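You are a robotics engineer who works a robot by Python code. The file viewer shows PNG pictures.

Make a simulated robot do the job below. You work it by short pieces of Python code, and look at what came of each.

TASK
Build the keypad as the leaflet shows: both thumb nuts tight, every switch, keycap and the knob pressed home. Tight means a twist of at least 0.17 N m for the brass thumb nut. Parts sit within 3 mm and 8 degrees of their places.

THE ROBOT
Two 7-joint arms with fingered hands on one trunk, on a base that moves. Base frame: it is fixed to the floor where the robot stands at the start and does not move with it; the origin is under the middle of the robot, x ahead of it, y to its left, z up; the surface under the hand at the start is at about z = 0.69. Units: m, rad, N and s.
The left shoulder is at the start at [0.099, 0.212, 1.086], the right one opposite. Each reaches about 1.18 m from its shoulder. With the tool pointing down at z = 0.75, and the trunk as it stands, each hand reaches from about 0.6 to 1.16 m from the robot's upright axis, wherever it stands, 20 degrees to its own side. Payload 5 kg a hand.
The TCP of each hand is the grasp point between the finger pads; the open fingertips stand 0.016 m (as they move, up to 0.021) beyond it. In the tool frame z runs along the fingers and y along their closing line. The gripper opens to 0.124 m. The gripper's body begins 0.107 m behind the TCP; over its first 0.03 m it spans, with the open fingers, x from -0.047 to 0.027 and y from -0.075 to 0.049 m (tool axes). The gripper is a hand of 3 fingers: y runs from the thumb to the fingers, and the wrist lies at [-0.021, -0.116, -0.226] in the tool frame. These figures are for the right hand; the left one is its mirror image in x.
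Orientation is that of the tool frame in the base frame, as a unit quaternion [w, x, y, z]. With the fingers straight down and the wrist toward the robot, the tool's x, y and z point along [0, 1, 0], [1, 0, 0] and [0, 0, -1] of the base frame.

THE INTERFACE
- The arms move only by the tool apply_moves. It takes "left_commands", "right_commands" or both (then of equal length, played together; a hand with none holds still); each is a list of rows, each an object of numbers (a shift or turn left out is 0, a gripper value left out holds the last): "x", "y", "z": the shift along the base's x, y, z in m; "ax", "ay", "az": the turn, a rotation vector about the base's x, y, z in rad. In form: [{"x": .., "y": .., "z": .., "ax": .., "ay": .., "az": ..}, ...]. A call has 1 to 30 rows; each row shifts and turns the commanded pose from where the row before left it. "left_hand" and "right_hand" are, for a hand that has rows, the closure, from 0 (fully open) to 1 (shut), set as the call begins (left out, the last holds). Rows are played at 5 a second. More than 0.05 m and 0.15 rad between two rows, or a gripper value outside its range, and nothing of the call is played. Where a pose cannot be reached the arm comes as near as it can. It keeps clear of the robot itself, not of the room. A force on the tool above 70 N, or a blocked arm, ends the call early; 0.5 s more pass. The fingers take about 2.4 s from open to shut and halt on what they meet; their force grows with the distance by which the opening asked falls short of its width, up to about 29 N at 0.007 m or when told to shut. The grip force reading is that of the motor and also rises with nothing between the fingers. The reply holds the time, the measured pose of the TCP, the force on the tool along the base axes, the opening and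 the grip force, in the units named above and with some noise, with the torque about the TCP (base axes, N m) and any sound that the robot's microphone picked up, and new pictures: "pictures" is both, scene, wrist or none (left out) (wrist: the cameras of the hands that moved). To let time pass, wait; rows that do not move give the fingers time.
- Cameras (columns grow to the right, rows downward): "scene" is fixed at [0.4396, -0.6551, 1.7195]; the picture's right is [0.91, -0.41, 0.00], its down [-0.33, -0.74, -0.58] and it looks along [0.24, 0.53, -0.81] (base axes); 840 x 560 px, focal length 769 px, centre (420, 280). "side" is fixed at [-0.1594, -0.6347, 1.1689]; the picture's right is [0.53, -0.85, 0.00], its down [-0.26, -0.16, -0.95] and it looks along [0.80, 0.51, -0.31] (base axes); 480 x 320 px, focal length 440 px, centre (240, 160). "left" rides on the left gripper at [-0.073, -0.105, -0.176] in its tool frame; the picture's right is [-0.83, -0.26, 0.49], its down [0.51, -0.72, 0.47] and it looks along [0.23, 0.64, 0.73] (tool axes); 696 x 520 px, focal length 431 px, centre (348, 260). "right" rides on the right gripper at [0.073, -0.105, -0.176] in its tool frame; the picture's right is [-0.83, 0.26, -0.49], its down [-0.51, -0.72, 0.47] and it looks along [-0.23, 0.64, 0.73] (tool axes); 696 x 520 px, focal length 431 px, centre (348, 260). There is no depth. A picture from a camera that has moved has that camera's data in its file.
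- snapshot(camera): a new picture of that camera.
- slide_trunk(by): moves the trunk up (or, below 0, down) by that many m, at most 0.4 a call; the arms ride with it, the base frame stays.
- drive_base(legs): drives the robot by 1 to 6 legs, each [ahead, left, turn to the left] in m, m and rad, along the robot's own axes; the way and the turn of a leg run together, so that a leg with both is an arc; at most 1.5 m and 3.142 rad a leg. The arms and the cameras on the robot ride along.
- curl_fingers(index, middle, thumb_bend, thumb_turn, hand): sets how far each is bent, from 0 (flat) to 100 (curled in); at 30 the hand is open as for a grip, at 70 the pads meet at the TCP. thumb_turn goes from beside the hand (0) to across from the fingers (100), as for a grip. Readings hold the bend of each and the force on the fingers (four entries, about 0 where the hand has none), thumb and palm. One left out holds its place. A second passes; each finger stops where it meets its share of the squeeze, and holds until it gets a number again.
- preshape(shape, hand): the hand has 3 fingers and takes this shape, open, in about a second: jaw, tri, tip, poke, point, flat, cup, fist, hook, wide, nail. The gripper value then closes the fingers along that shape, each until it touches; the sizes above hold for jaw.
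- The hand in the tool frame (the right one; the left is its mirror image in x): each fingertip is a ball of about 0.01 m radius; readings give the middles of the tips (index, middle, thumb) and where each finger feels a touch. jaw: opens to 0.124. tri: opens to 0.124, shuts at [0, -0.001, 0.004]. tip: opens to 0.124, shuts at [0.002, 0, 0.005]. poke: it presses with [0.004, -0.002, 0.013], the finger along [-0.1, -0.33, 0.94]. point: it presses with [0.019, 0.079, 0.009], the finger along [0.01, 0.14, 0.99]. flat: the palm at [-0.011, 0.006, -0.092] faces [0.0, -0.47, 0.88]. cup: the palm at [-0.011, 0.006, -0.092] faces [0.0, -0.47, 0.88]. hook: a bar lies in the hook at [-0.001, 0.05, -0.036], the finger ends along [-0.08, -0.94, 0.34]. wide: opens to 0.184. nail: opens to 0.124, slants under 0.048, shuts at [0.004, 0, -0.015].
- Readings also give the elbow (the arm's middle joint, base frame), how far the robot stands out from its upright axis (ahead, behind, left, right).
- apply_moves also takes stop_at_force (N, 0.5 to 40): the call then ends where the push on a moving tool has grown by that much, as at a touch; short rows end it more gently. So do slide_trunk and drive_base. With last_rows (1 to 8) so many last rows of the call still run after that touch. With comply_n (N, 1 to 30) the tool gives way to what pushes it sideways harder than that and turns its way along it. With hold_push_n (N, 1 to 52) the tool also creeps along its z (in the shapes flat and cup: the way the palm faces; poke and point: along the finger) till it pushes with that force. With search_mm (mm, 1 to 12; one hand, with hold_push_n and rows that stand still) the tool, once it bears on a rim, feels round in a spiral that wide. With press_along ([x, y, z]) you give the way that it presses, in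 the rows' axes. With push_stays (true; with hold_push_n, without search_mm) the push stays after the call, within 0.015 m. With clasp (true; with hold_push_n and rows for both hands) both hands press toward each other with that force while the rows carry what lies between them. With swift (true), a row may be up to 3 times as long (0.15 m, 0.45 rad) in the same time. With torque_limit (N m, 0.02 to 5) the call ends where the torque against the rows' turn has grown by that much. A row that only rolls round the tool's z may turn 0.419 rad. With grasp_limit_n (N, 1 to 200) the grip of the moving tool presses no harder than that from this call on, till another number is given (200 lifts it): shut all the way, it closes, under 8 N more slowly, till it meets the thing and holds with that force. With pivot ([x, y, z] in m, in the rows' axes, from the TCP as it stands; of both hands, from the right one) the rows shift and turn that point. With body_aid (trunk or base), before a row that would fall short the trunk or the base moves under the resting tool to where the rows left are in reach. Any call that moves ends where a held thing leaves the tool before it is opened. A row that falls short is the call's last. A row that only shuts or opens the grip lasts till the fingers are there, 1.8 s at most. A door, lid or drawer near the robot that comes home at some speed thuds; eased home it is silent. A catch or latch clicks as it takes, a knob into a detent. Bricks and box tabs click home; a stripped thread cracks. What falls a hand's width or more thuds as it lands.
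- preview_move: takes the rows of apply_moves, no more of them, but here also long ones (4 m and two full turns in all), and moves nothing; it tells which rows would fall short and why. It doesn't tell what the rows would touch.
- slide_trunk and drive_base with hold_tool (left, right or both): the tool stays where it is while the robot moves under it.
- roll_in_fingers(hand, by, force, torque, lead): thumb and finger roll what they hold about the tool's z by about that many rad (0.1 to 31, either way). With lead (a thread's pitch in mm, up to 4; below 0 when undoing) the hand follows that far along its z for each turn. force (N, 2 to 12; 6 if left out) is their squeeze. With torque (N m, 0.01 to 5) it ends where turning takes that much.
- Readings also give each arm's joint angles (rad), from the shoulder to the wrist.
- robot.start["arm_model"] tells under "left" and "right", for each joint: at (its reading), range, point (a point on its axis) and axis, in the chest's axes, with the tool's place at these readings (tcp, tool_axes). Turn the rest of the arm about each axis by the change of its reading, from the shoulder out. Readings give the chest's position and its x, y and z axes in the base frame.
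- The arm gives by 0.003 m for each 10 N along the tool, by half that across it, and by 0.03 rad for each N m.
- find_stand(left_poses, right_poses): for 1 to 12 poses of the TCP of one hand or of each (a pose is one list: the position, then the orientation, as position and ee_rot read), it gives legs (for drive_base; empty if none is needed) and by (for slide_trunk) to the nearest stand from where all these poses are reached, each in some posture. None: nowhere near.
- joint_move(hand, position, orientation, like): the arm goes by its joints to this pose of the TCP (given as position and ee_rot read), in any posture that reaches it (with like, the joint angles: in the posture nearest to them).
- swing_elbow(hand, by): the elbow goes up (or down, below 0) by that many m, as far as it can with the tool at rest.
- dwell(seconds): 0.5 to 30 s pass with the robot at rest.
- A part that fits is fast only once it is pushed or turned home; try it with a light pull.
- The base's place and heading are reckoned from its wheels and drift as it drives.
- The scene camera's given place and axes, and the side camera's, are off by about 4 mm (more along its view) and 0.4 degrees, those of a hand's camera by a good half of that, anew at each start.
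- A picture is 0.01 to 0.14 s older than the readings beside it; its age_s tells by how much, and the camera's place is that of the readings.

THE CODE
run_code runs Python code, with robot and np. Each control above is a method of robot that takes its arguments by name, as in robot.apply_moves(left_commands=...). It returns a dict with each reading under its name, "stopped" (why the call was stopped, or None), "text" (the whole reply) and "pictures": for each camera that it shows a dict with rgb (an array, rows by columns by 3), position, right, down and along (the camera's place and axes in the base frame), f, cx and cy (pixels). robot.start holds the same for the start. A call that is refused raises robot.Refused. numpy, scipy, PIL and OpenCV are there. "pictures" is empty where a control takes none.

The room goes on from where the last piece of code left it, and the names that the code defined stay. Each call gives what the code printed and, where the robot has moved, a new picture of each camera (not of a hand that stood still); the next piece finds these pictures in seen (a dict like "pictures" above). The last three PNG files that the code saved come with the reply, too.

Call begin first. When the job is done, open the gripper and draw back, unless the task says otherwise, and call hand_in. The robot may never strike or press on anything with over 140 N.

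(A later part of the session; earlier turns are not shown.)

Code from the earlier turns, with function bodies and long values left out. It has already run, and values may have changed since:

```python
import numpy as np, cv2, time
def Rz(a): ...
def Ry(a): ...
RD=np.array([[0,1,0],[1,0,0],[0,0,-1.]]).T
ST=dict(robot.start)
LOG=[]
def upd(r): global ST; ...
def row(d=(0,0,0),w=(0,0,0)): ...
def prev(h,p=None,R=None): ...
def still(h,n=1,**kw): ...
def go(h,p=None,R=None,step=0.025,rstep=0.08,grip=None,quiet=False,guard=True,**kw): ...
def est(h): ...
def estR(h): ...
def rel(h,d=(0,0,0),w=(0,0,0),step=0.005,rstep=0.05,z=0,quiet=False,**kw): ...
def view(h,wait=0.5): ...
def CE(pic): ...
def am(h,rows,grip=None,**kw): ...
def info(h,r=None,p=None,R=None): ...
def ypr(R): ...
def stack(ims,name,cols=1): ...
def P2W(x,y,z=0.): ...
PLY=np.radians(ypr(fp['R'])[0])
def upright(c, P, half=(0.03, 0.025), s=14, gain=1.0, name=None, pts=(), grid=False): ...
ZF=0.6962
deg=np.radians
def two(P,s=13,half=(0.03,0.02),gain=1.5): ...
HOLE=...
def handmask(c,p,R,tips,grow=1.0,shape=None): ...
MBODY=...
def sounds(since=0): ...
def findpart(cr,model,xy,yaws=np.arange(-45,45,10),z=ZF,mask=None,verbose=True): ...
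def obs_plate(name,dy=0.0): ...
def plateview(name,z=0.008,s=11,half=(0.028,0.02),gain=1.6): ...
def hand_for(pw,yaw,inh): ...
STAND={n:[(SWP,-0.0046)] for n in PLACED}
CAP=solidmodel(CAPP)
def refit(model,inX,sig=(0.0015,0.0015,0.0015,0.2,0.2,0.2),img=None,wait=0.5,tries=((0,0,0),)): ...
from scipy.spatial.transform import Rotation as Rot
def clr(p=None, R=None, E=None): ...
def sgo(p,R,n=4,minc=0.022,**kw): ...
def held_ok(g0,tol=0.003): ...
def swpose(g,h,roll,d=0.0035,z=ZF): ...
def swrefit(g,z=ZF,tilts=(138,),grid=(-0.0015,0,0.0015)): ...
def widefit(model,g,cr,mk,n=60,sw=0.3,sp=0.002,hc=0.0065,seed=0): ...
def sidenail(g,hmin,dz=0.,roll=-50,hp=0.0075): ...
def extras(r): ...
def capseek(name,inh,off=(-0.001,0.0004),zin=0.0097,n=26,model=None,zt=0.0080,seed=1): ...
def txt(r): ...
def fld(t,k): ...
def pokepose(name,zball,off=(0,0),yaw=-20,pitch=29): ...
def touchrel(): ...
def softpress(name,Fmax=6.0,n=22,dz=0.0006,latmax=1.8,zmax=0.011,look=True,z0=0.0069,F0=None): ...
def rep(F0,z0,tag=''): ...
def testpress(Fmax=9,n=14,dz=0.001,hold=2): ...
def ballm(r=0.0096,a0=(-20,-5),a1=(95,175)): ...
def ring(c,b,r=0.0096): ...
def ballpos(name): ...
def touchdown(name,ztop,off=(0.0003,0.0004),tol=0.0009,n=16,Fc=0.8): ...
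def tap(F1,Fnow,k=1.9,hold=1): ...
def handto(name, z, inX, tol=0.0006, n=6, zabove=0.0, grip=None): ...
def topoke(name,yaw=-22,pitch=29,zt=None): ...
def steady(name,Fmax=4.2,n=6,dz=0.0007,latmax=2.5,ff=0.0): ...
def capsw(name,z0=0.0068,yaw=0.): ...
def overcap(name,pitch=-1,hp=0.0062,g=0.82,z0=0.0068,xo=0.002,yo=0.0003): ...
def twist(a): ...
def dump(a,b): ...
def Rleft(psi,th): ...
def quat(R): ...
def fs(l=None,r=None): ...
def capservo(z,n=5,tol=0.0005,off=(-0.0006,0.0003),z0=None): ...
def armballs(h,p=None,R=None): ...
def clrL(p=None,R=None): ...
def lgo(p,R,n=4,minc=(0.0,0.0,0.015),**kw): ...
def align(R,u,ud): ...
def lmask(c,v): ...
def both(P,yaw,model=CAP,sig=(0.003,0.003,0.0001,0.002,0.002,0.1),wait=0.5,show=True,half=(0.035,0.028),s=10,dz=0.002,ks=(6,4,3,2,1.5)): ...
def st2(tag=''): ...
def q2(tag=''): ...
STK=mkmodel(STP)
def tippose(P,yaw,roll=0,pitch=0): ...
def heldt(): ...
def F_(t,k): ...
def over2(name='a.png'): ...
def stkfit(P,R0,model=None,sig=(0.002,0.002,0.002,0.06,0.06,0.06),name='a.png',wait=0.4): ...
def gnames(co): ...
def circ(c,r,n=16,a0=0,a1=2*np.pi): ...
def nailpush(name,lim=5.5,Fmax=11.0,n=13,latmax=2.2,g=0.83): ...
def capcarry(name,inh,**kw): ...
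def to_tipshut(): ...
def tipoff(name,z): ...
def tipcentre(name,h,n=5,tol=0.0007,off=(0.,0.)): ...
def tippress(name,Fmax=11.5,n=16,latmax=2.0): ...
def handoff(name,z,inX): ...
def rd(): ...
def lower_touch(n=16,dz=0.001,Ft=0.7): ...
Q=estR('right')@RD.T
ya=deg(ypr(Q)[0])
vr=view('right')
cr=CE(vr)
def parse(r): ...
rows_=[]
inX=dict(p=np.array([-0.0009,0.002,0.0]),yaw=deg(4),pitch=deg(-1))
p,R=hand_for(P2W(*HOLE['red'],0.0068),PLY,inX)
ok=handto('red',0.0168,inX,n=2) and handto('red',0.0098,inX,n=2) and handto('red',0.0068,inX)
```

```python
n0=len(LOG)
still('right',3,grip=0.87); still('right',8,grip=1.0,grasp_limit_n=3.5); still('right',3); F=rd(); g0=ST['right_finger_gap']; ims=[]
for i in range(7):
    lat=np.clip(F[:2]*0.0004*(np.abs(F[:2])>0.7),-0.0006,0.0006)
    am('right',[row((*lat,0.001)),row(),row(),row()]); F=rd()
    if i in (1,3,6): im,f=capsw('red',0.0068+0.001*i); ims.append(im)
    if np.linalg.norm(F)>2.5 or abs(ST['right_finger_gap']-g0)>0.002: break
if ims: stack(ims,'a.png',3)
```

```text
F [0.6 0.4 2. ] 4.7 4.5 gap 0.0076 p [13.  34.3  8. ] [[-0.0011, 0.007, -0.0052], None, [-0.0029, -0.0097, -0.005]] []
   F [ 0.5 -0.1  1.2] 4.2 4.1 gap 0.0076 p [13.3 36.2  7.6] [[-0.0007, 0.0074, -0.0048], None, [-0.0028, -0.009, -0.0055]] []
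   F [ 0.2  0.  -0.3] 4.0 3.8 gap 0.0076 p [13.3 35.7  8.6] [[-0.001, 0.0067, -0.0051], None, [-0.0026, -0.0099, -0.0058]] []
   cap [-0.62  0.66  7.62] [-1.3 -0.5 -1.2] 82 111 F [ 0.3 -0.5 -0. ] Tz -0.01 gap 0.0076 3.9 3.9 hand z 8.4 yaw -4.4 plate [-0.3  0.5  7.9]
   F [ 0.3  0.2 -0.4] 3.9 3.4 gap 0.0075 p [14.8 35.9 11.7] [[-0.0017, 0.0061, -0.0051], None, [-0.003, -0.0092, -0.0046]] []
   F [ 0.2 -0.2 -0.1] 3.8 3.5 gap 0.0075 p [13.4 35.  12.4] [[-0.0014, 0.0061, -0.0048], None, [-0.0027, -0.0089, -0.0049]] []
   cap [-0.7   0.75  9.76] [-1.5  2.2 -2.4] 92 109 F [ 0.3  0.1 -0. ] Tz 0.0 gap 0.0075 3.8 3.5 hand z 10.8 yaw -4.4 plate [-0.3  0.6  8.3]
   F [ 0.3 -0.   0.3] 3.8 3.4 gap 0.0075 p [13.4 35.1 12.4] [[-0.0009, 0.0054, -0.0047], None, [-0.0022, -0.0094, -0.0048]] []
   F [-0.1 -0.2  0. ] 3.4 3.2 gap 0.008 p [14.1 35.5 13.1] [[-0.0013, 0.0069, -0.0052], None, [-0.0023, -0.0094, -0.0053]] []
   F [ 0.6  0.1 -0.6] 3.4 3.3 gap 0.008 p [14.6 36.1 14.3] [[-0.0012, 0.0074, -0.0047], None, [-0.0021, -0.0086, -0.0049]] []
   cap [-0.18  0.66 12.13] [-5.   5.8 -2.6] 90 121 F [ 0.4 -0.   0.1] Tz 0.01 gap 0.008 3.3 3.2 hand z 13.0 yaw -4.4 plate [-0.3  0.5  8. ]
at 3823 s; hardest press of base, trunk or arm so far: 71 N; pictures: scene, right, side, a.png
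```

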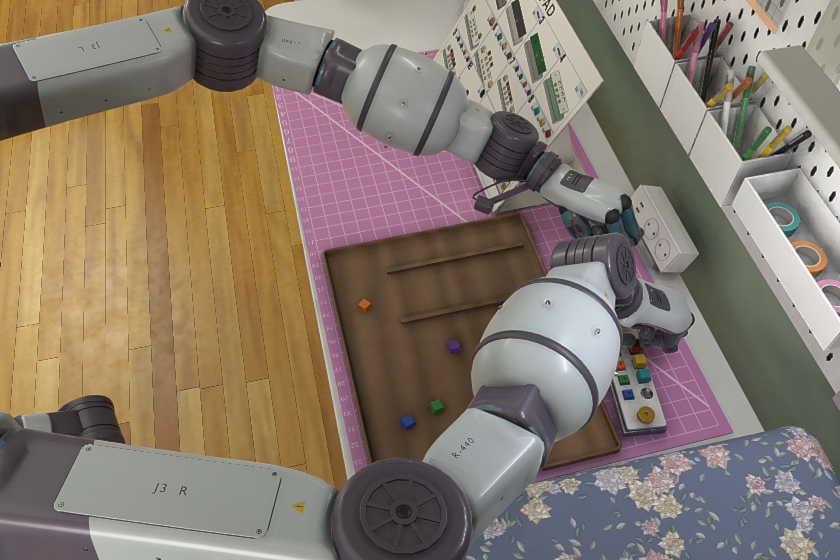

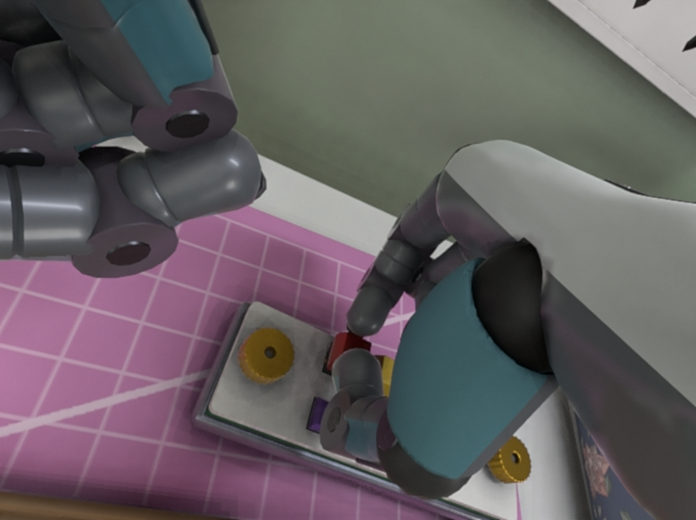

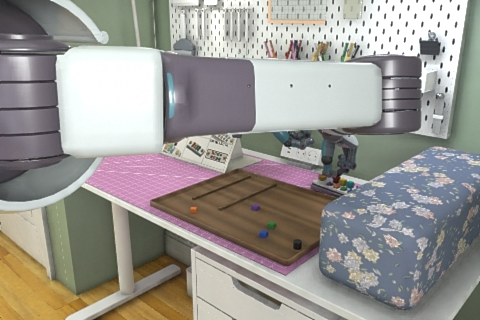

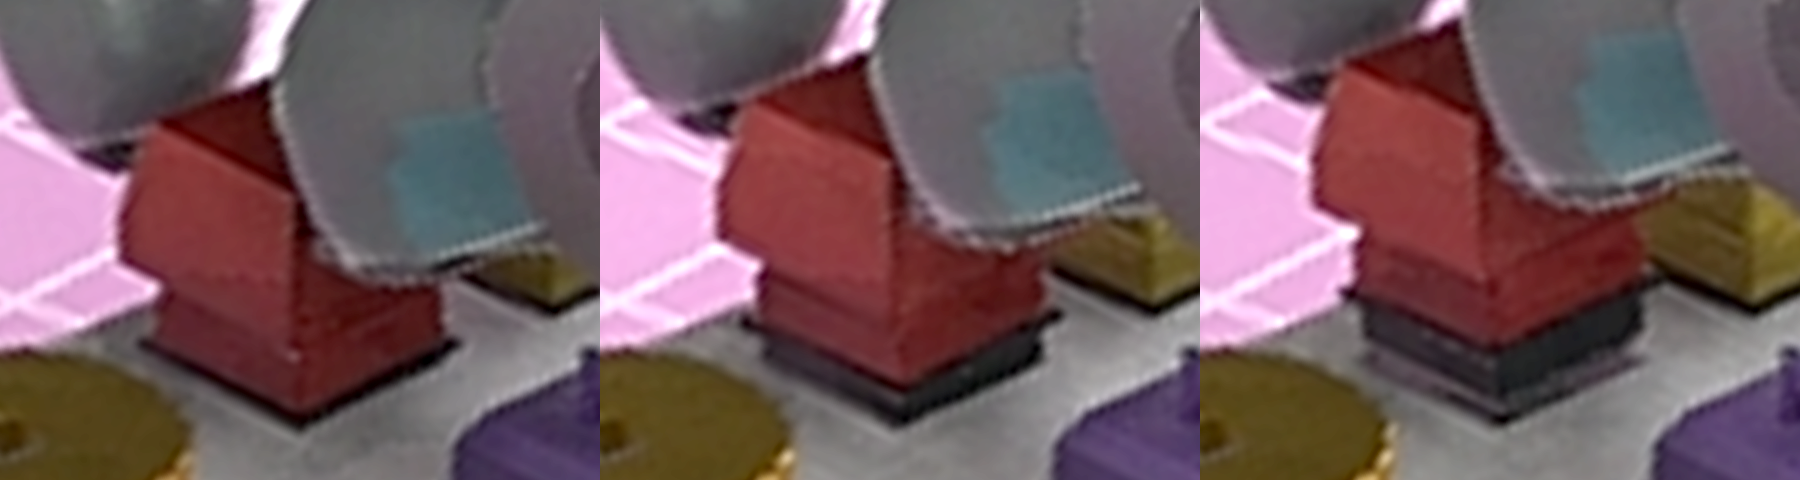

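```python
g0=ST['right_finger_gap']
rel('right',(0,0,0.022),step=0.004,quiet=True,grasp_limit_n=3); held_ok(g0)
if 'red' in STAND: del STAND['red']
p,R=hand_for([0.81,-0.16,ZF+0.0114],deg(-15),inX)
go('right',[0.88,-0.20,0.753],R,step=0.012,quiet=True); held_ok(g0)
go('right',[p[0],p[1],0.735],R,step=0.012,quiet=True); held_ok(g0)
go('right',p+[0,0,0.007],R,step=0.005,quiet=True); held_ok(g0)
inK=dict(p=np.array([-0.0009,0.002,-0.0124]),R=Rz(deg(4)))
o=refit(STK,inK,img='a.png',wait=0.3)
```

```text
gap 0.0079 3.0 3.1 held
   gap 0.0079 2.9 2.9 held
   gap 0.008 2.8 2.9 held
   gap 0.008 2.9 3.0 held
Traceback (most recent call last):
  File "code393", line 9, in <module>
    o=refit(STK,inK,img='a.png',wait=0.3)
  File "code246", line 2, in refit
    vr=view('right',wait); cr=CE(vr); p,R=est('right'),estR('right'); Q=R@RD.T; mk=handmask(cr,p,R,vr['tips'])|MBODY; best=None
Refused: 0.3 is not a number from 0.5 to 30
at 3831 s; hardest press of base, trunk or arm so far: 71 N; pictures: scene, right, side
```

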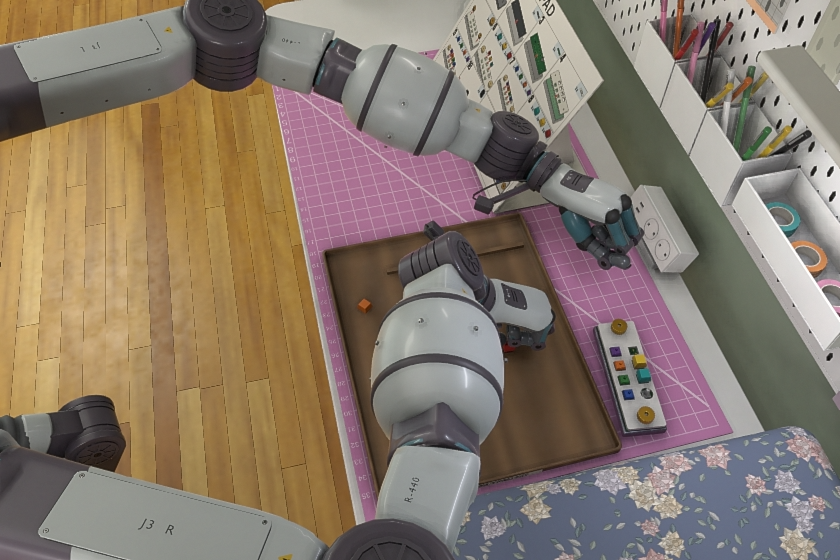

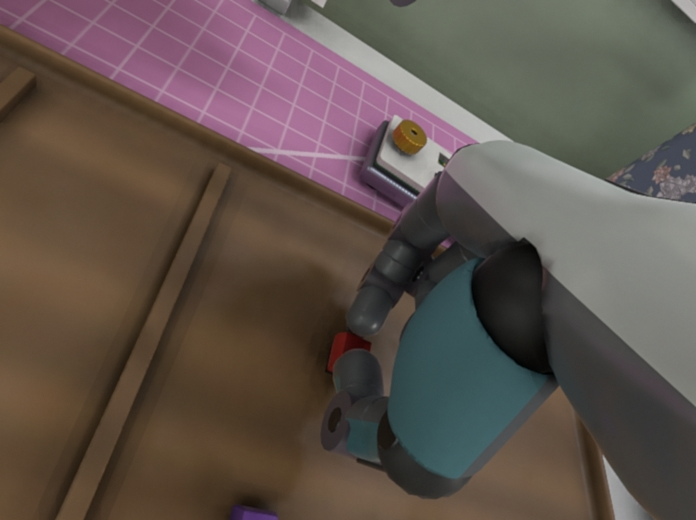

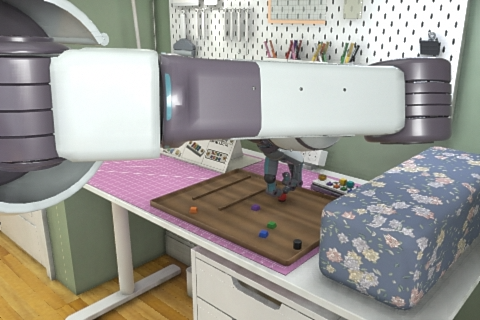

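```python
o=refit(STK,inK,img='b.png',wait=0.5)
ax=o['g']['R'][:,2]; tilt=np.degrees(np.arccos(ax[2])); print('tilt',tilt)
if tilt<14:
    lower_touch(9,Ft=0.7)
    still('right',6,grip=0.82); print(ST['right_finger forces'],ST['right_mean force'])
    rel('right',(0,0,0.02),step=0.003,quiet=True)
    vr=view('right'); cr=CE(vr)
    fS=findpart(cr,STK,(0.81,-0.16),[-15],mask=handmask(cr,est('right'),estR('right'),vr['tips'])|MBODY)
    stack([upright(cr,[0.81,-0.16,ZF+0.010],(0.04,0.03),12,1.6)['im']],'a.png',1)
```

```text
in hand [ -1.    0.4 -11.9] [ 3.4 -4.2 -8.7] axis [-0.01  0.16  0.99] inl 50 75
tilt 9.287297867568972
   z 17.6 est 17.5 [-0.   0.   0.1] [2.9, 0.0, 0.0, 0.0, 2.8, 0.1] 0.008 [[-0.0011, 0.0072, -0.004], None, [-0.0033, -0.0091, -0.0048]]
   z 16.0 est 16.4 [-0.1 -0.1  0.2] [2.8, 0.0, 0.0, 0.0, 2.8, 0.1] 0.008 [[-0.0015, 0.0062, -0.0045], None, [-0.0033, -0.0089, -0.0052]]
   z 15.3 est 15.3 [-0.1 -0.4  0.2] [2.9, 0.0, 0.0, 0.0, 2.9, 0.1] 0.008 [[-0.0012, 0.0067, -0.0039], None, [-0.0035, -0.0087, -0.0051]]
   z 16.7 est 14.8 [-0.  -0.4  0.5] [3.1, 0.1, 0.0, 0.0, 2.8, 0.1] 0.0077 [[-0.0015, 0.0063, -0.0058], None, [-0.0034, -0.0089, -0.0048]]
   z 16.8 est 13.8 [0.2 0.3 0.6] [3.1, 0.0, 0.0, 0.1, 2.9, 0.1] 0.0076 [[-0.0011, 0.0075, -0.0042], None, [-0.0021, -0.0089, -0.0053]]
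   z 16.3 est 13.5 [-0.2 -0.5  1.2] [3.6, 0.0, 0.0, 0.1, 3.3, 0.1] 0.0077 [[-0.0007, 0.0073, -0.0055], None, [-0.0028, -0.0091, -0.005]]
[0.0, 0.1, 0.0, 0.0, 0.0, 0.0] [-0.19, -0.07, -0.12]
  part [ 0.8089 -0.1586  0.6962] yaw -14.0 inl 113 135
at 3841 s; hardest press of base, trunk or arm so far: 71 N; pictures: scene, right, side, b.png, a.png
```

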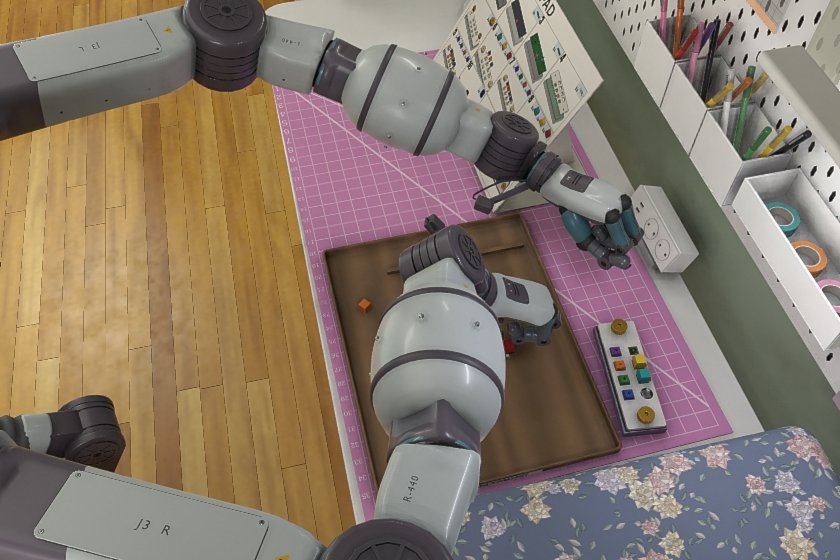

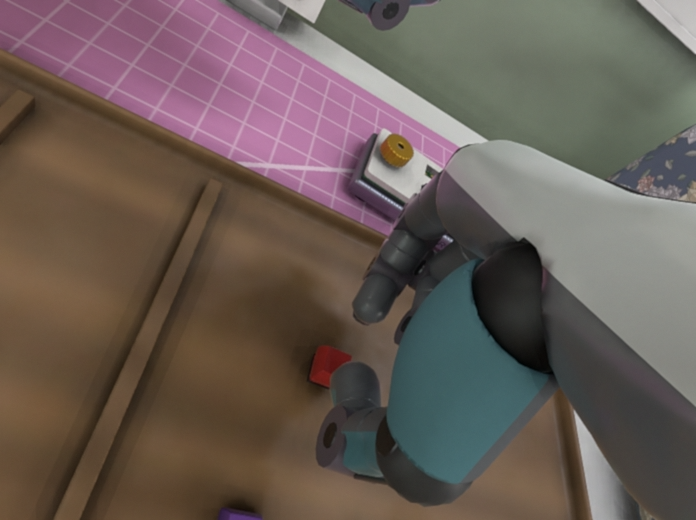

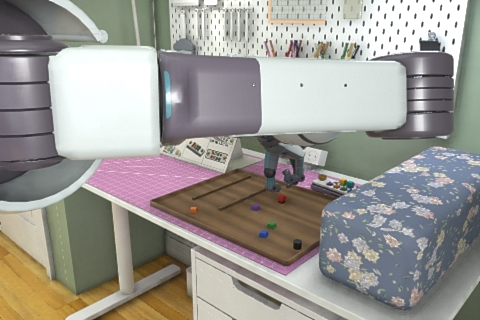

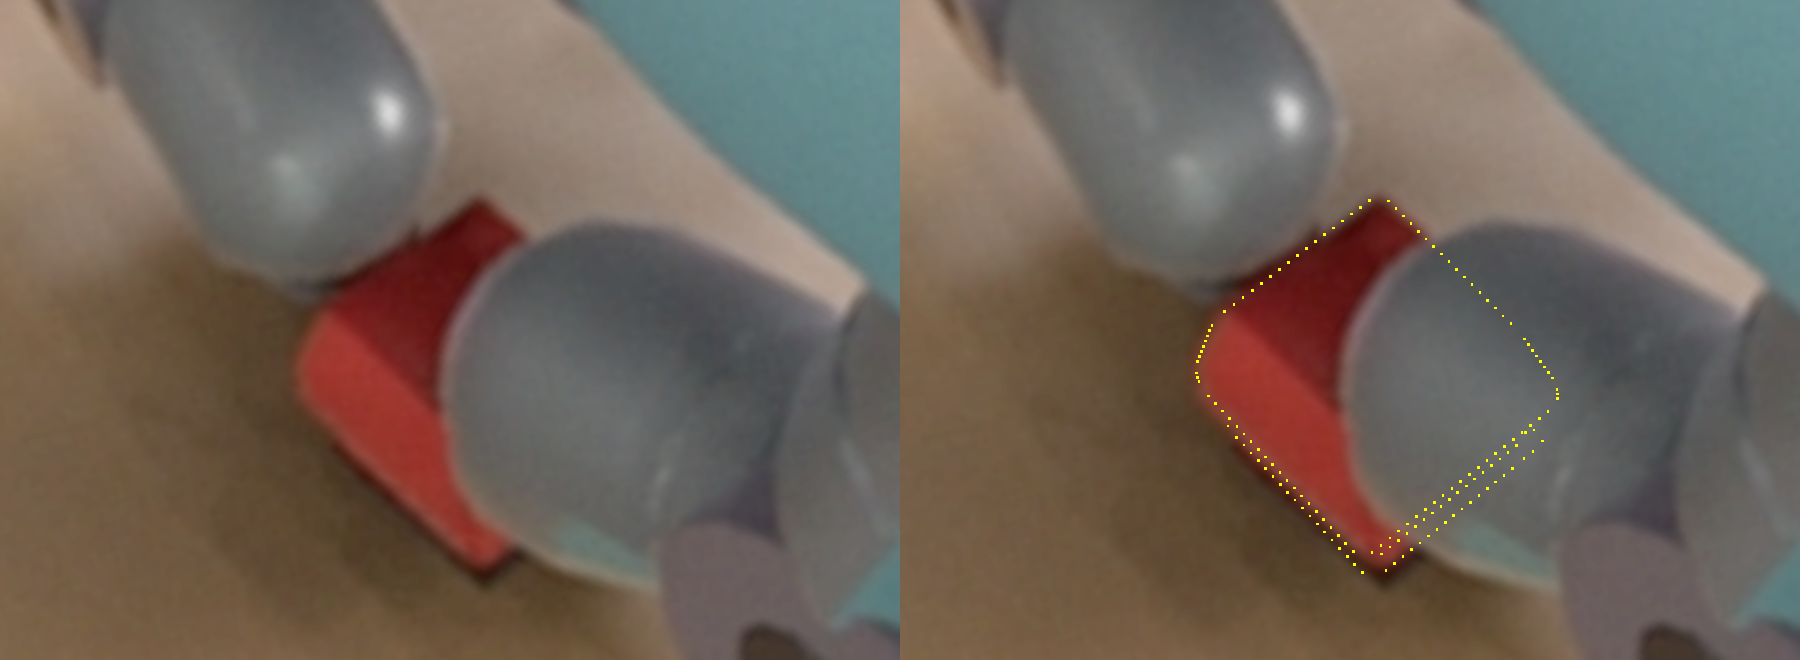

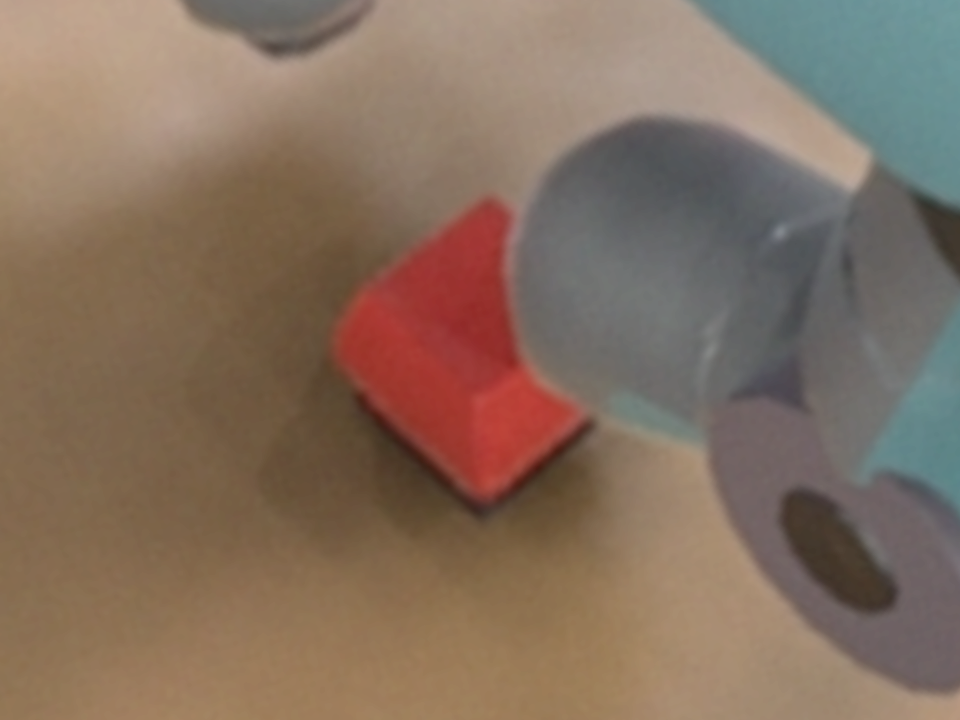

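```python
SY=-14.0; S=np.array([0.8089,-0.1586,ZF])
go('right',[*est('right')[:2],0.765],estR('right'),step=0.008,quiet=True)
upd(robot.preshape(shape='tip',hand='right')); still('right',8,grip=0.78)
p,R=tippose([S[0],S[1],ZF+0.06],SY+90); print(p,Rot.from_matrix(R).as_quat())
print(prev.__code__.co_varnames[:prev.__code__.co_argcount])
r=sgo(p,R,5); info('right'); print(ST['right_joint angles'],clrL())
```

```text
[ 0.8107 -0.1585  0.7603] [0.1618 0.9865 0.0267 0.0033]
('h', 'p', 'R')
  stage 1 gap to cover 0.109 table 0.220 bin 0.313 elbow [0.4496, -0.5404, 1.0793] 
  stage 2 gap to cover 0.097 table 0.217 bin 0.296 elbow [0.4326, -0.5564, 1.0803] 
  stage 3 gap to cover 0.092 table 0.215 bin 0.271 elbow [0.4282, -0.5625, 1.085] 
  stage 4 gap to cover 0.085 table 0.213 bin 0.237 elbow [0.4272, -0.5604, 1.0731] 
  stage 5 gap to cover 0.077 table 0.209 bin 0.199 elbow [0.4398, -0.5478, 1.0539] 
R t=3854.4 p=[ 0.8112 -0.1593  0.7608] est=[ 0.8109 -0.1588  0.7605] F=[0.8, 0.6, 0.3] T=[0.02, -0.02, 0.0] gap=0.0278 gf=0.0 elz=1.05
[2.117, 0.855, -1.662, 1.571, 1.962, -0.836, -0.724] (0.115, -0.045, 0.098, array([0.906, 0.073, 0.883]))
at 3854 s; hardest press of base, trunk or arm so far: 71 N; pictures: scene, right, side
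```

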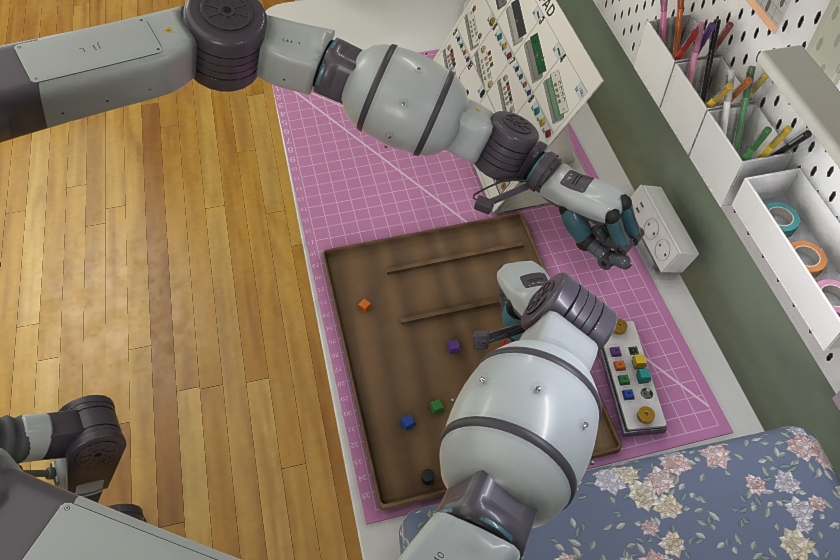

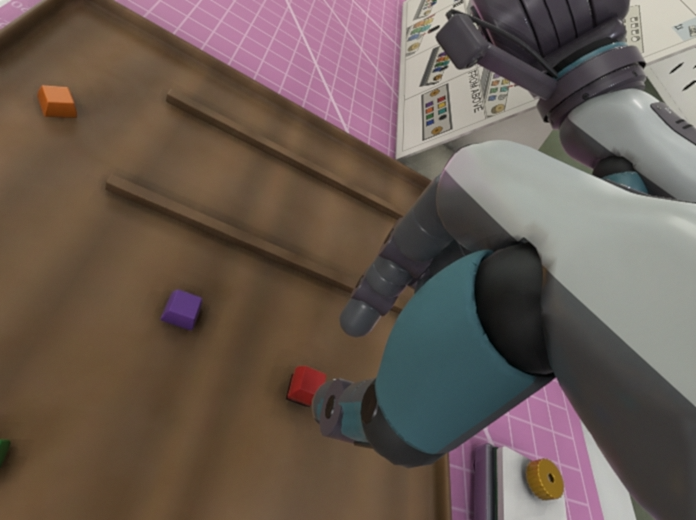

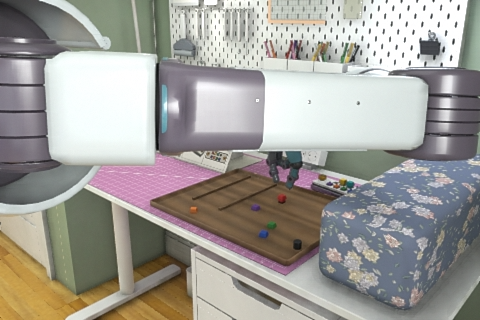

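```python
RL=Rleft(SY-90,27); PRE=np.array([S[0],S[1],ZF+0.034])-0.10*RL[:,2]; print(PRE)
r=lgo([0.955,-0.11,0.845],estR('left'),n=3,minc=(0,-0.05,0.03))
if r is not None: r=lgo(PRE+[0,0.02,0.05],RL,n=6,minc=(0,-0.05,0.03))
print(clrL(),ST['left_joint angles'])
```

```text
[ 0.8305 -0.0721  0.7756]
  stage 1 gap to table 0.131 leaflet -0.029 right arm 0.092 elbow [0.5567, 0.3445, 1.0252]  []
  stage 2 gap to table 0.149 leaflet -0.004 right arm 0.089 elbow [0.5498, 0.3733, 1.0376]  []
  stage 3 gap to table 0.166 leaflet 0.018 right arm 0.091 elbow [0.5414, 0.3959, 1.05]  []
  stage 1 gap to table 0.163 leaflet 0.015 right arm 0.097 elbow [0.5342, 0.4061, 1.0651]  []
  stage 2 gap to table 0.158 leaflet 0.016 right arm 0.103 elbow [0.5335, 0.4261, 1.0768]  []
  stage 3 gap to table 0.150 leaflet 0.020 right arm 0.112 elbow [0.5256, 0.432, 1.0978]  []
  stage 4 gap to table 0.139 leaflet 0.012 right arm 0.120 elbow [0.5166, 0.4423, 1.1089]  []
  stage 5 gap to table 0.126 leaflet 0.005 right arm 0.130 elbow [0.5131, 0.4529, 1.118]  []
  stage 6 gap to table 0.113 leaflet 0.009 right arm 0.142 elbow [0.5092, 0.4583, 1.1333]  []
(0.113, 0.009, 0.142, array([0.769, 0.181, 0.909])) [2.379, 0.599, -2.218, 1.599, 0.876, 0.255, 2.032]
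at 3865 s; hardest press of base, trunk or arm so far: 71 N; pictures: scene, left, side
```

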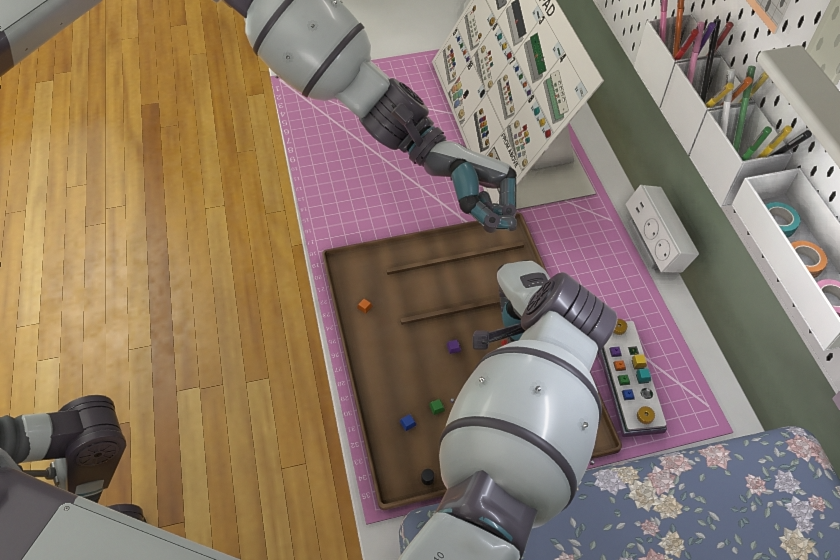

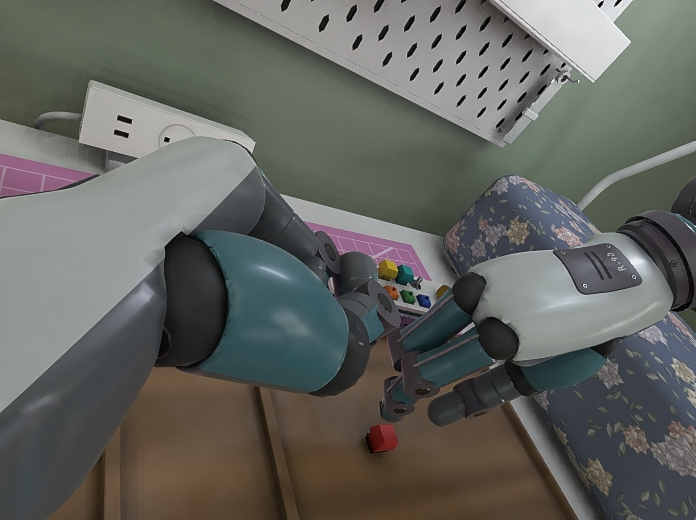

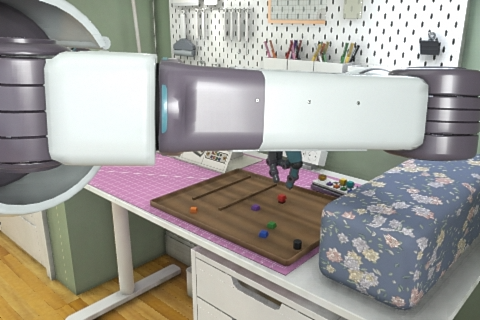

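```python
upd(robot.preshape(shape='tip',hand='left')); still('left',8,grip=0.75)
r=lgo(PRE,RL,n=2,minc=(0,-0.05,0.03))
p,R=tippose([S[0],S[1],ZF+0.04],SY+90); sgo(p,R,1,step=0.006,stop_at_force=2)
fs,cs,ms,ims=both(S,deg(SY),model=STK); stack(ims,'a.png',2)
print(fs[0]['p']-fs[1]['p'], ST['right_fingertips'],ST['left_fingertips'])
```

```text
stage 1 gap to table 0.089 leaflet 0.013 right arm 0.134 elbow [0.5154, 0.4549, 1.1116]  []
  stage 2 gap to table 0.064 leaflet 0.018 right arm 0.129 elbow [0.5187, 0.4452, 1.0905]  []
  stage 1 gap to cover 0.059 table 0.189 bin 0.201 elbow [0.441, -0.5487, 1.0423] 
   R [ 0.8101 -0.1589  0.6962] [-13.  -0.  -0.] 92 123
   L [ 0.8086 -0.159   0.6962] [-11.3  -0.   -0. ] 121 148
[0.0015 0.0001 0.    ] [[0.0021, 0.0233, 0.0046], [-0.0126, -0.0046, -0.0563], [-0.0001, -0.0248, 0.0033]] [[-0.0015, 0.0255, 0.0052], [0.0127, -0.0041, -0.0569], [0.0003, -0.025, 0.0029]]
at 3873 s; hardest press of base, trunk or arm so far: 71 N; pictures: scene, right, left, side, a.png
```

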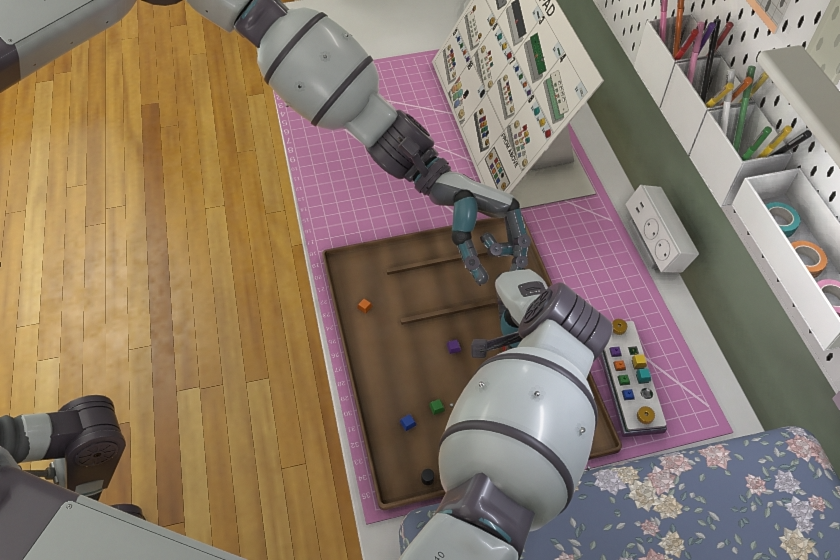

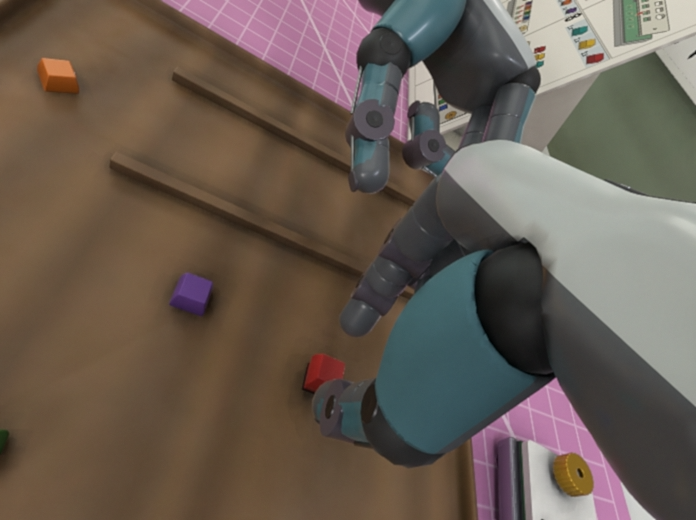

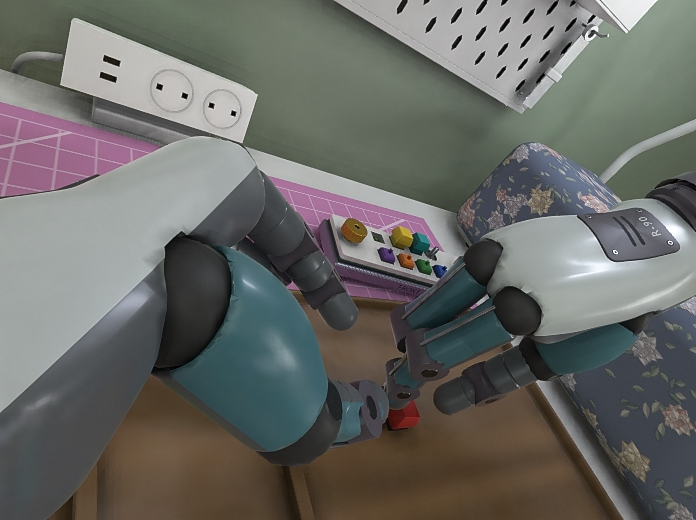

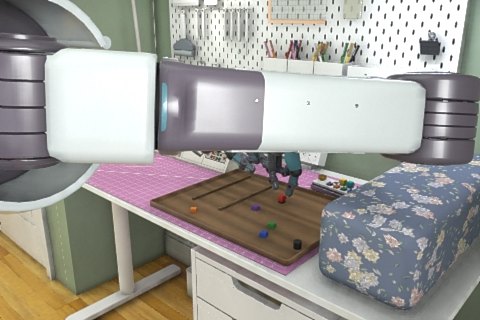

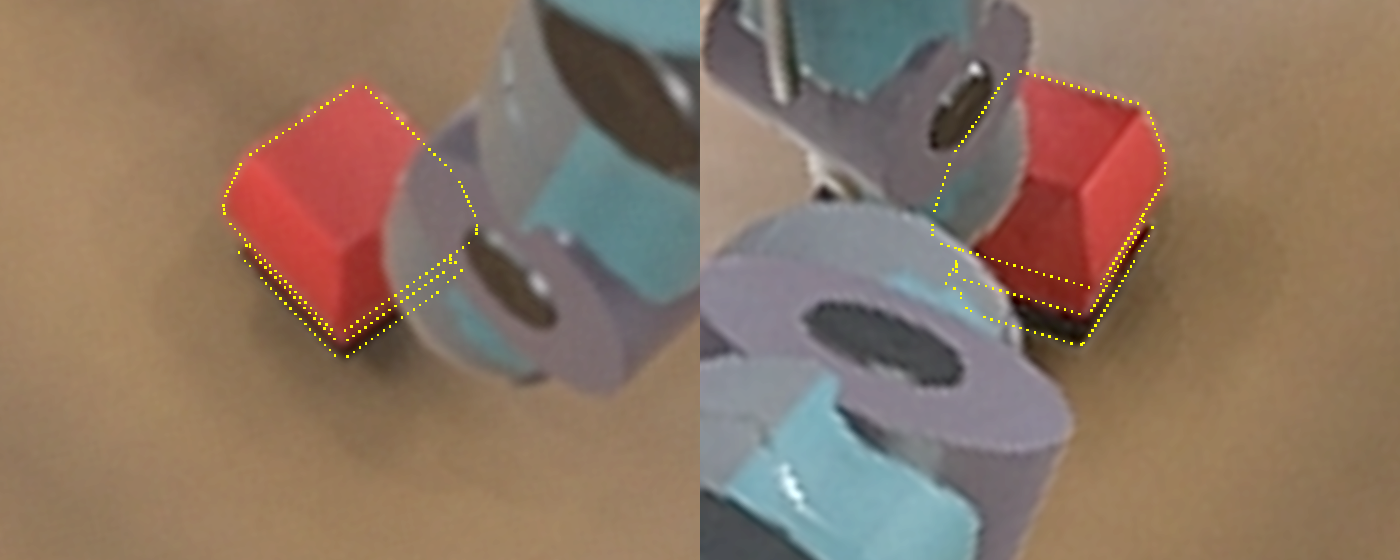

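```python
SY=-12.5; SR=fs[0]['p'].copy(); SL=fs[1]['p'].copy(); DRL=np.array([0.0018,0.0002,0]); n0=len(LOG)
p,R=tippose([SR[0],SR[1],ZF+0.024],SY+90); go('right',p,R,step=0.004,quiet=True,stop_at_force=2)
fs,cs,ms,ims=both(SR,deg(SY),model=STK)
if fs[0]['inl']>0.6*fs[0]['n'] and fs[0]['n']>40: SR=(SR+fs[0]['p'])/2
p,R=tippose([SR[0],SR[1],ZF+0.0158],SY+90); go('right',p,R,step=0.002,quiet=True,stop_at_force=1.5); still('right',3)
T=est('right')+np.array(ST['right_fingertips'])[[0,2]]@estR('right').T; print(np.round((T-SR)@Rz(deg(SY))*1000,1),ST['right_mean force'],ST['right_finger forces'],clr())
i1,vr,vl=two(SR+[0,0,0.012]); stack(i1,'a.png',2)
```

```text
R [ 0.8105 -0.1589  0.6962] [-12.8   0.   -0. ] 92 130
   L [ 0.8085 -0.1591  0.6962] [-10.6  -0.   -0. ] 115 136
[[  1.3  23.8  16.7]
 [ -0.4 -24.3  15.4]] [-0.17, -0.08, 0.12] [0.0, 0.1, 0.1, 0.0, 0.1, 0.1] (np.float64(0.04), np.float64(0.166), np.float64(0.2), array([ 0.795, -0.288,  0.936]))
at 3877 s; hardest press of base, trunk or arm so far: 71 N; pictures: scene, right, side, a.png
```

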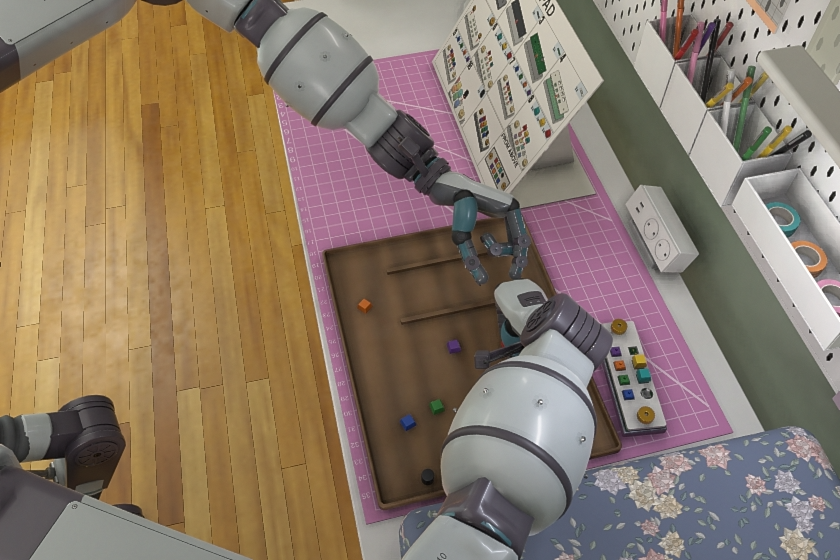

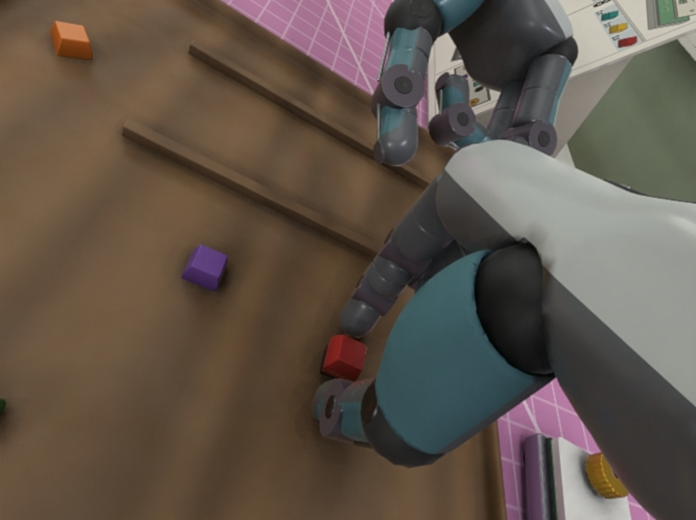

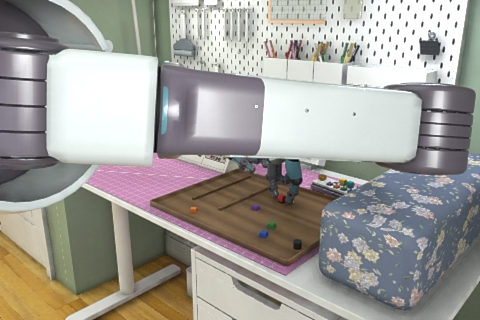

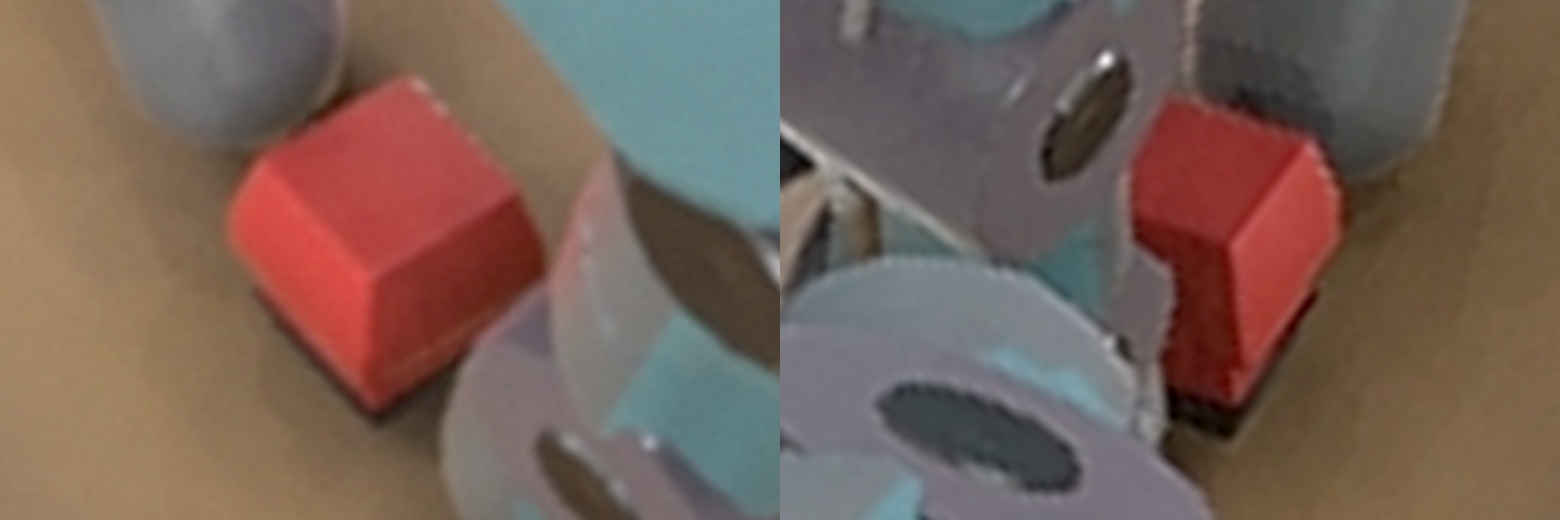

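```python
am('right',[row((-0.0003,0,-0.0003)),row(),row()])
still('right',4,grip=0.85); still('right',8,grip=1.0,grasp_limit_n=4); heldt(); print(ST['right_mean force'])
if min(ST['right_finger forces'][0],ST['right_finger forces'][4])>1.5:
    z0=est('right')[2]
    rel('right',(0,0,0.004),step=0.001,quiet=True); heldt()
    still('right',3,grasp_limit_n=6); heldt()
    rel('right',(0,0,0.026),step=0.004,quiet=True); heldt()
    lift=est('right')[2]-z0
    f=stkfit(SL+[0,0,lift],Rz(deg(SY)),wait=0.5)
```

```text
4.2 4.1 sep 0.0340 True
[0.17, 0.02, 0.11]
    4.4 4.4 sep 0.0346 True
    6.1 6.0 sep 0.0331 True
    6.0 6.0 sep 0.0331 True
  foot [ 0.8088 -0.1569  0.7252] [-11.9  -0.7   1.1] 117 147 left tips [[29.8, 82.2, 48.0], [-20.6, 87.0, 48.1]] right [[0.4, 15.9, 16.5], [-1.5, -17.2, 16.4]]
at 3886 s; hardest press of base, trunk or arm so far: 71 N; pictures: scene, right, side, a.png
```

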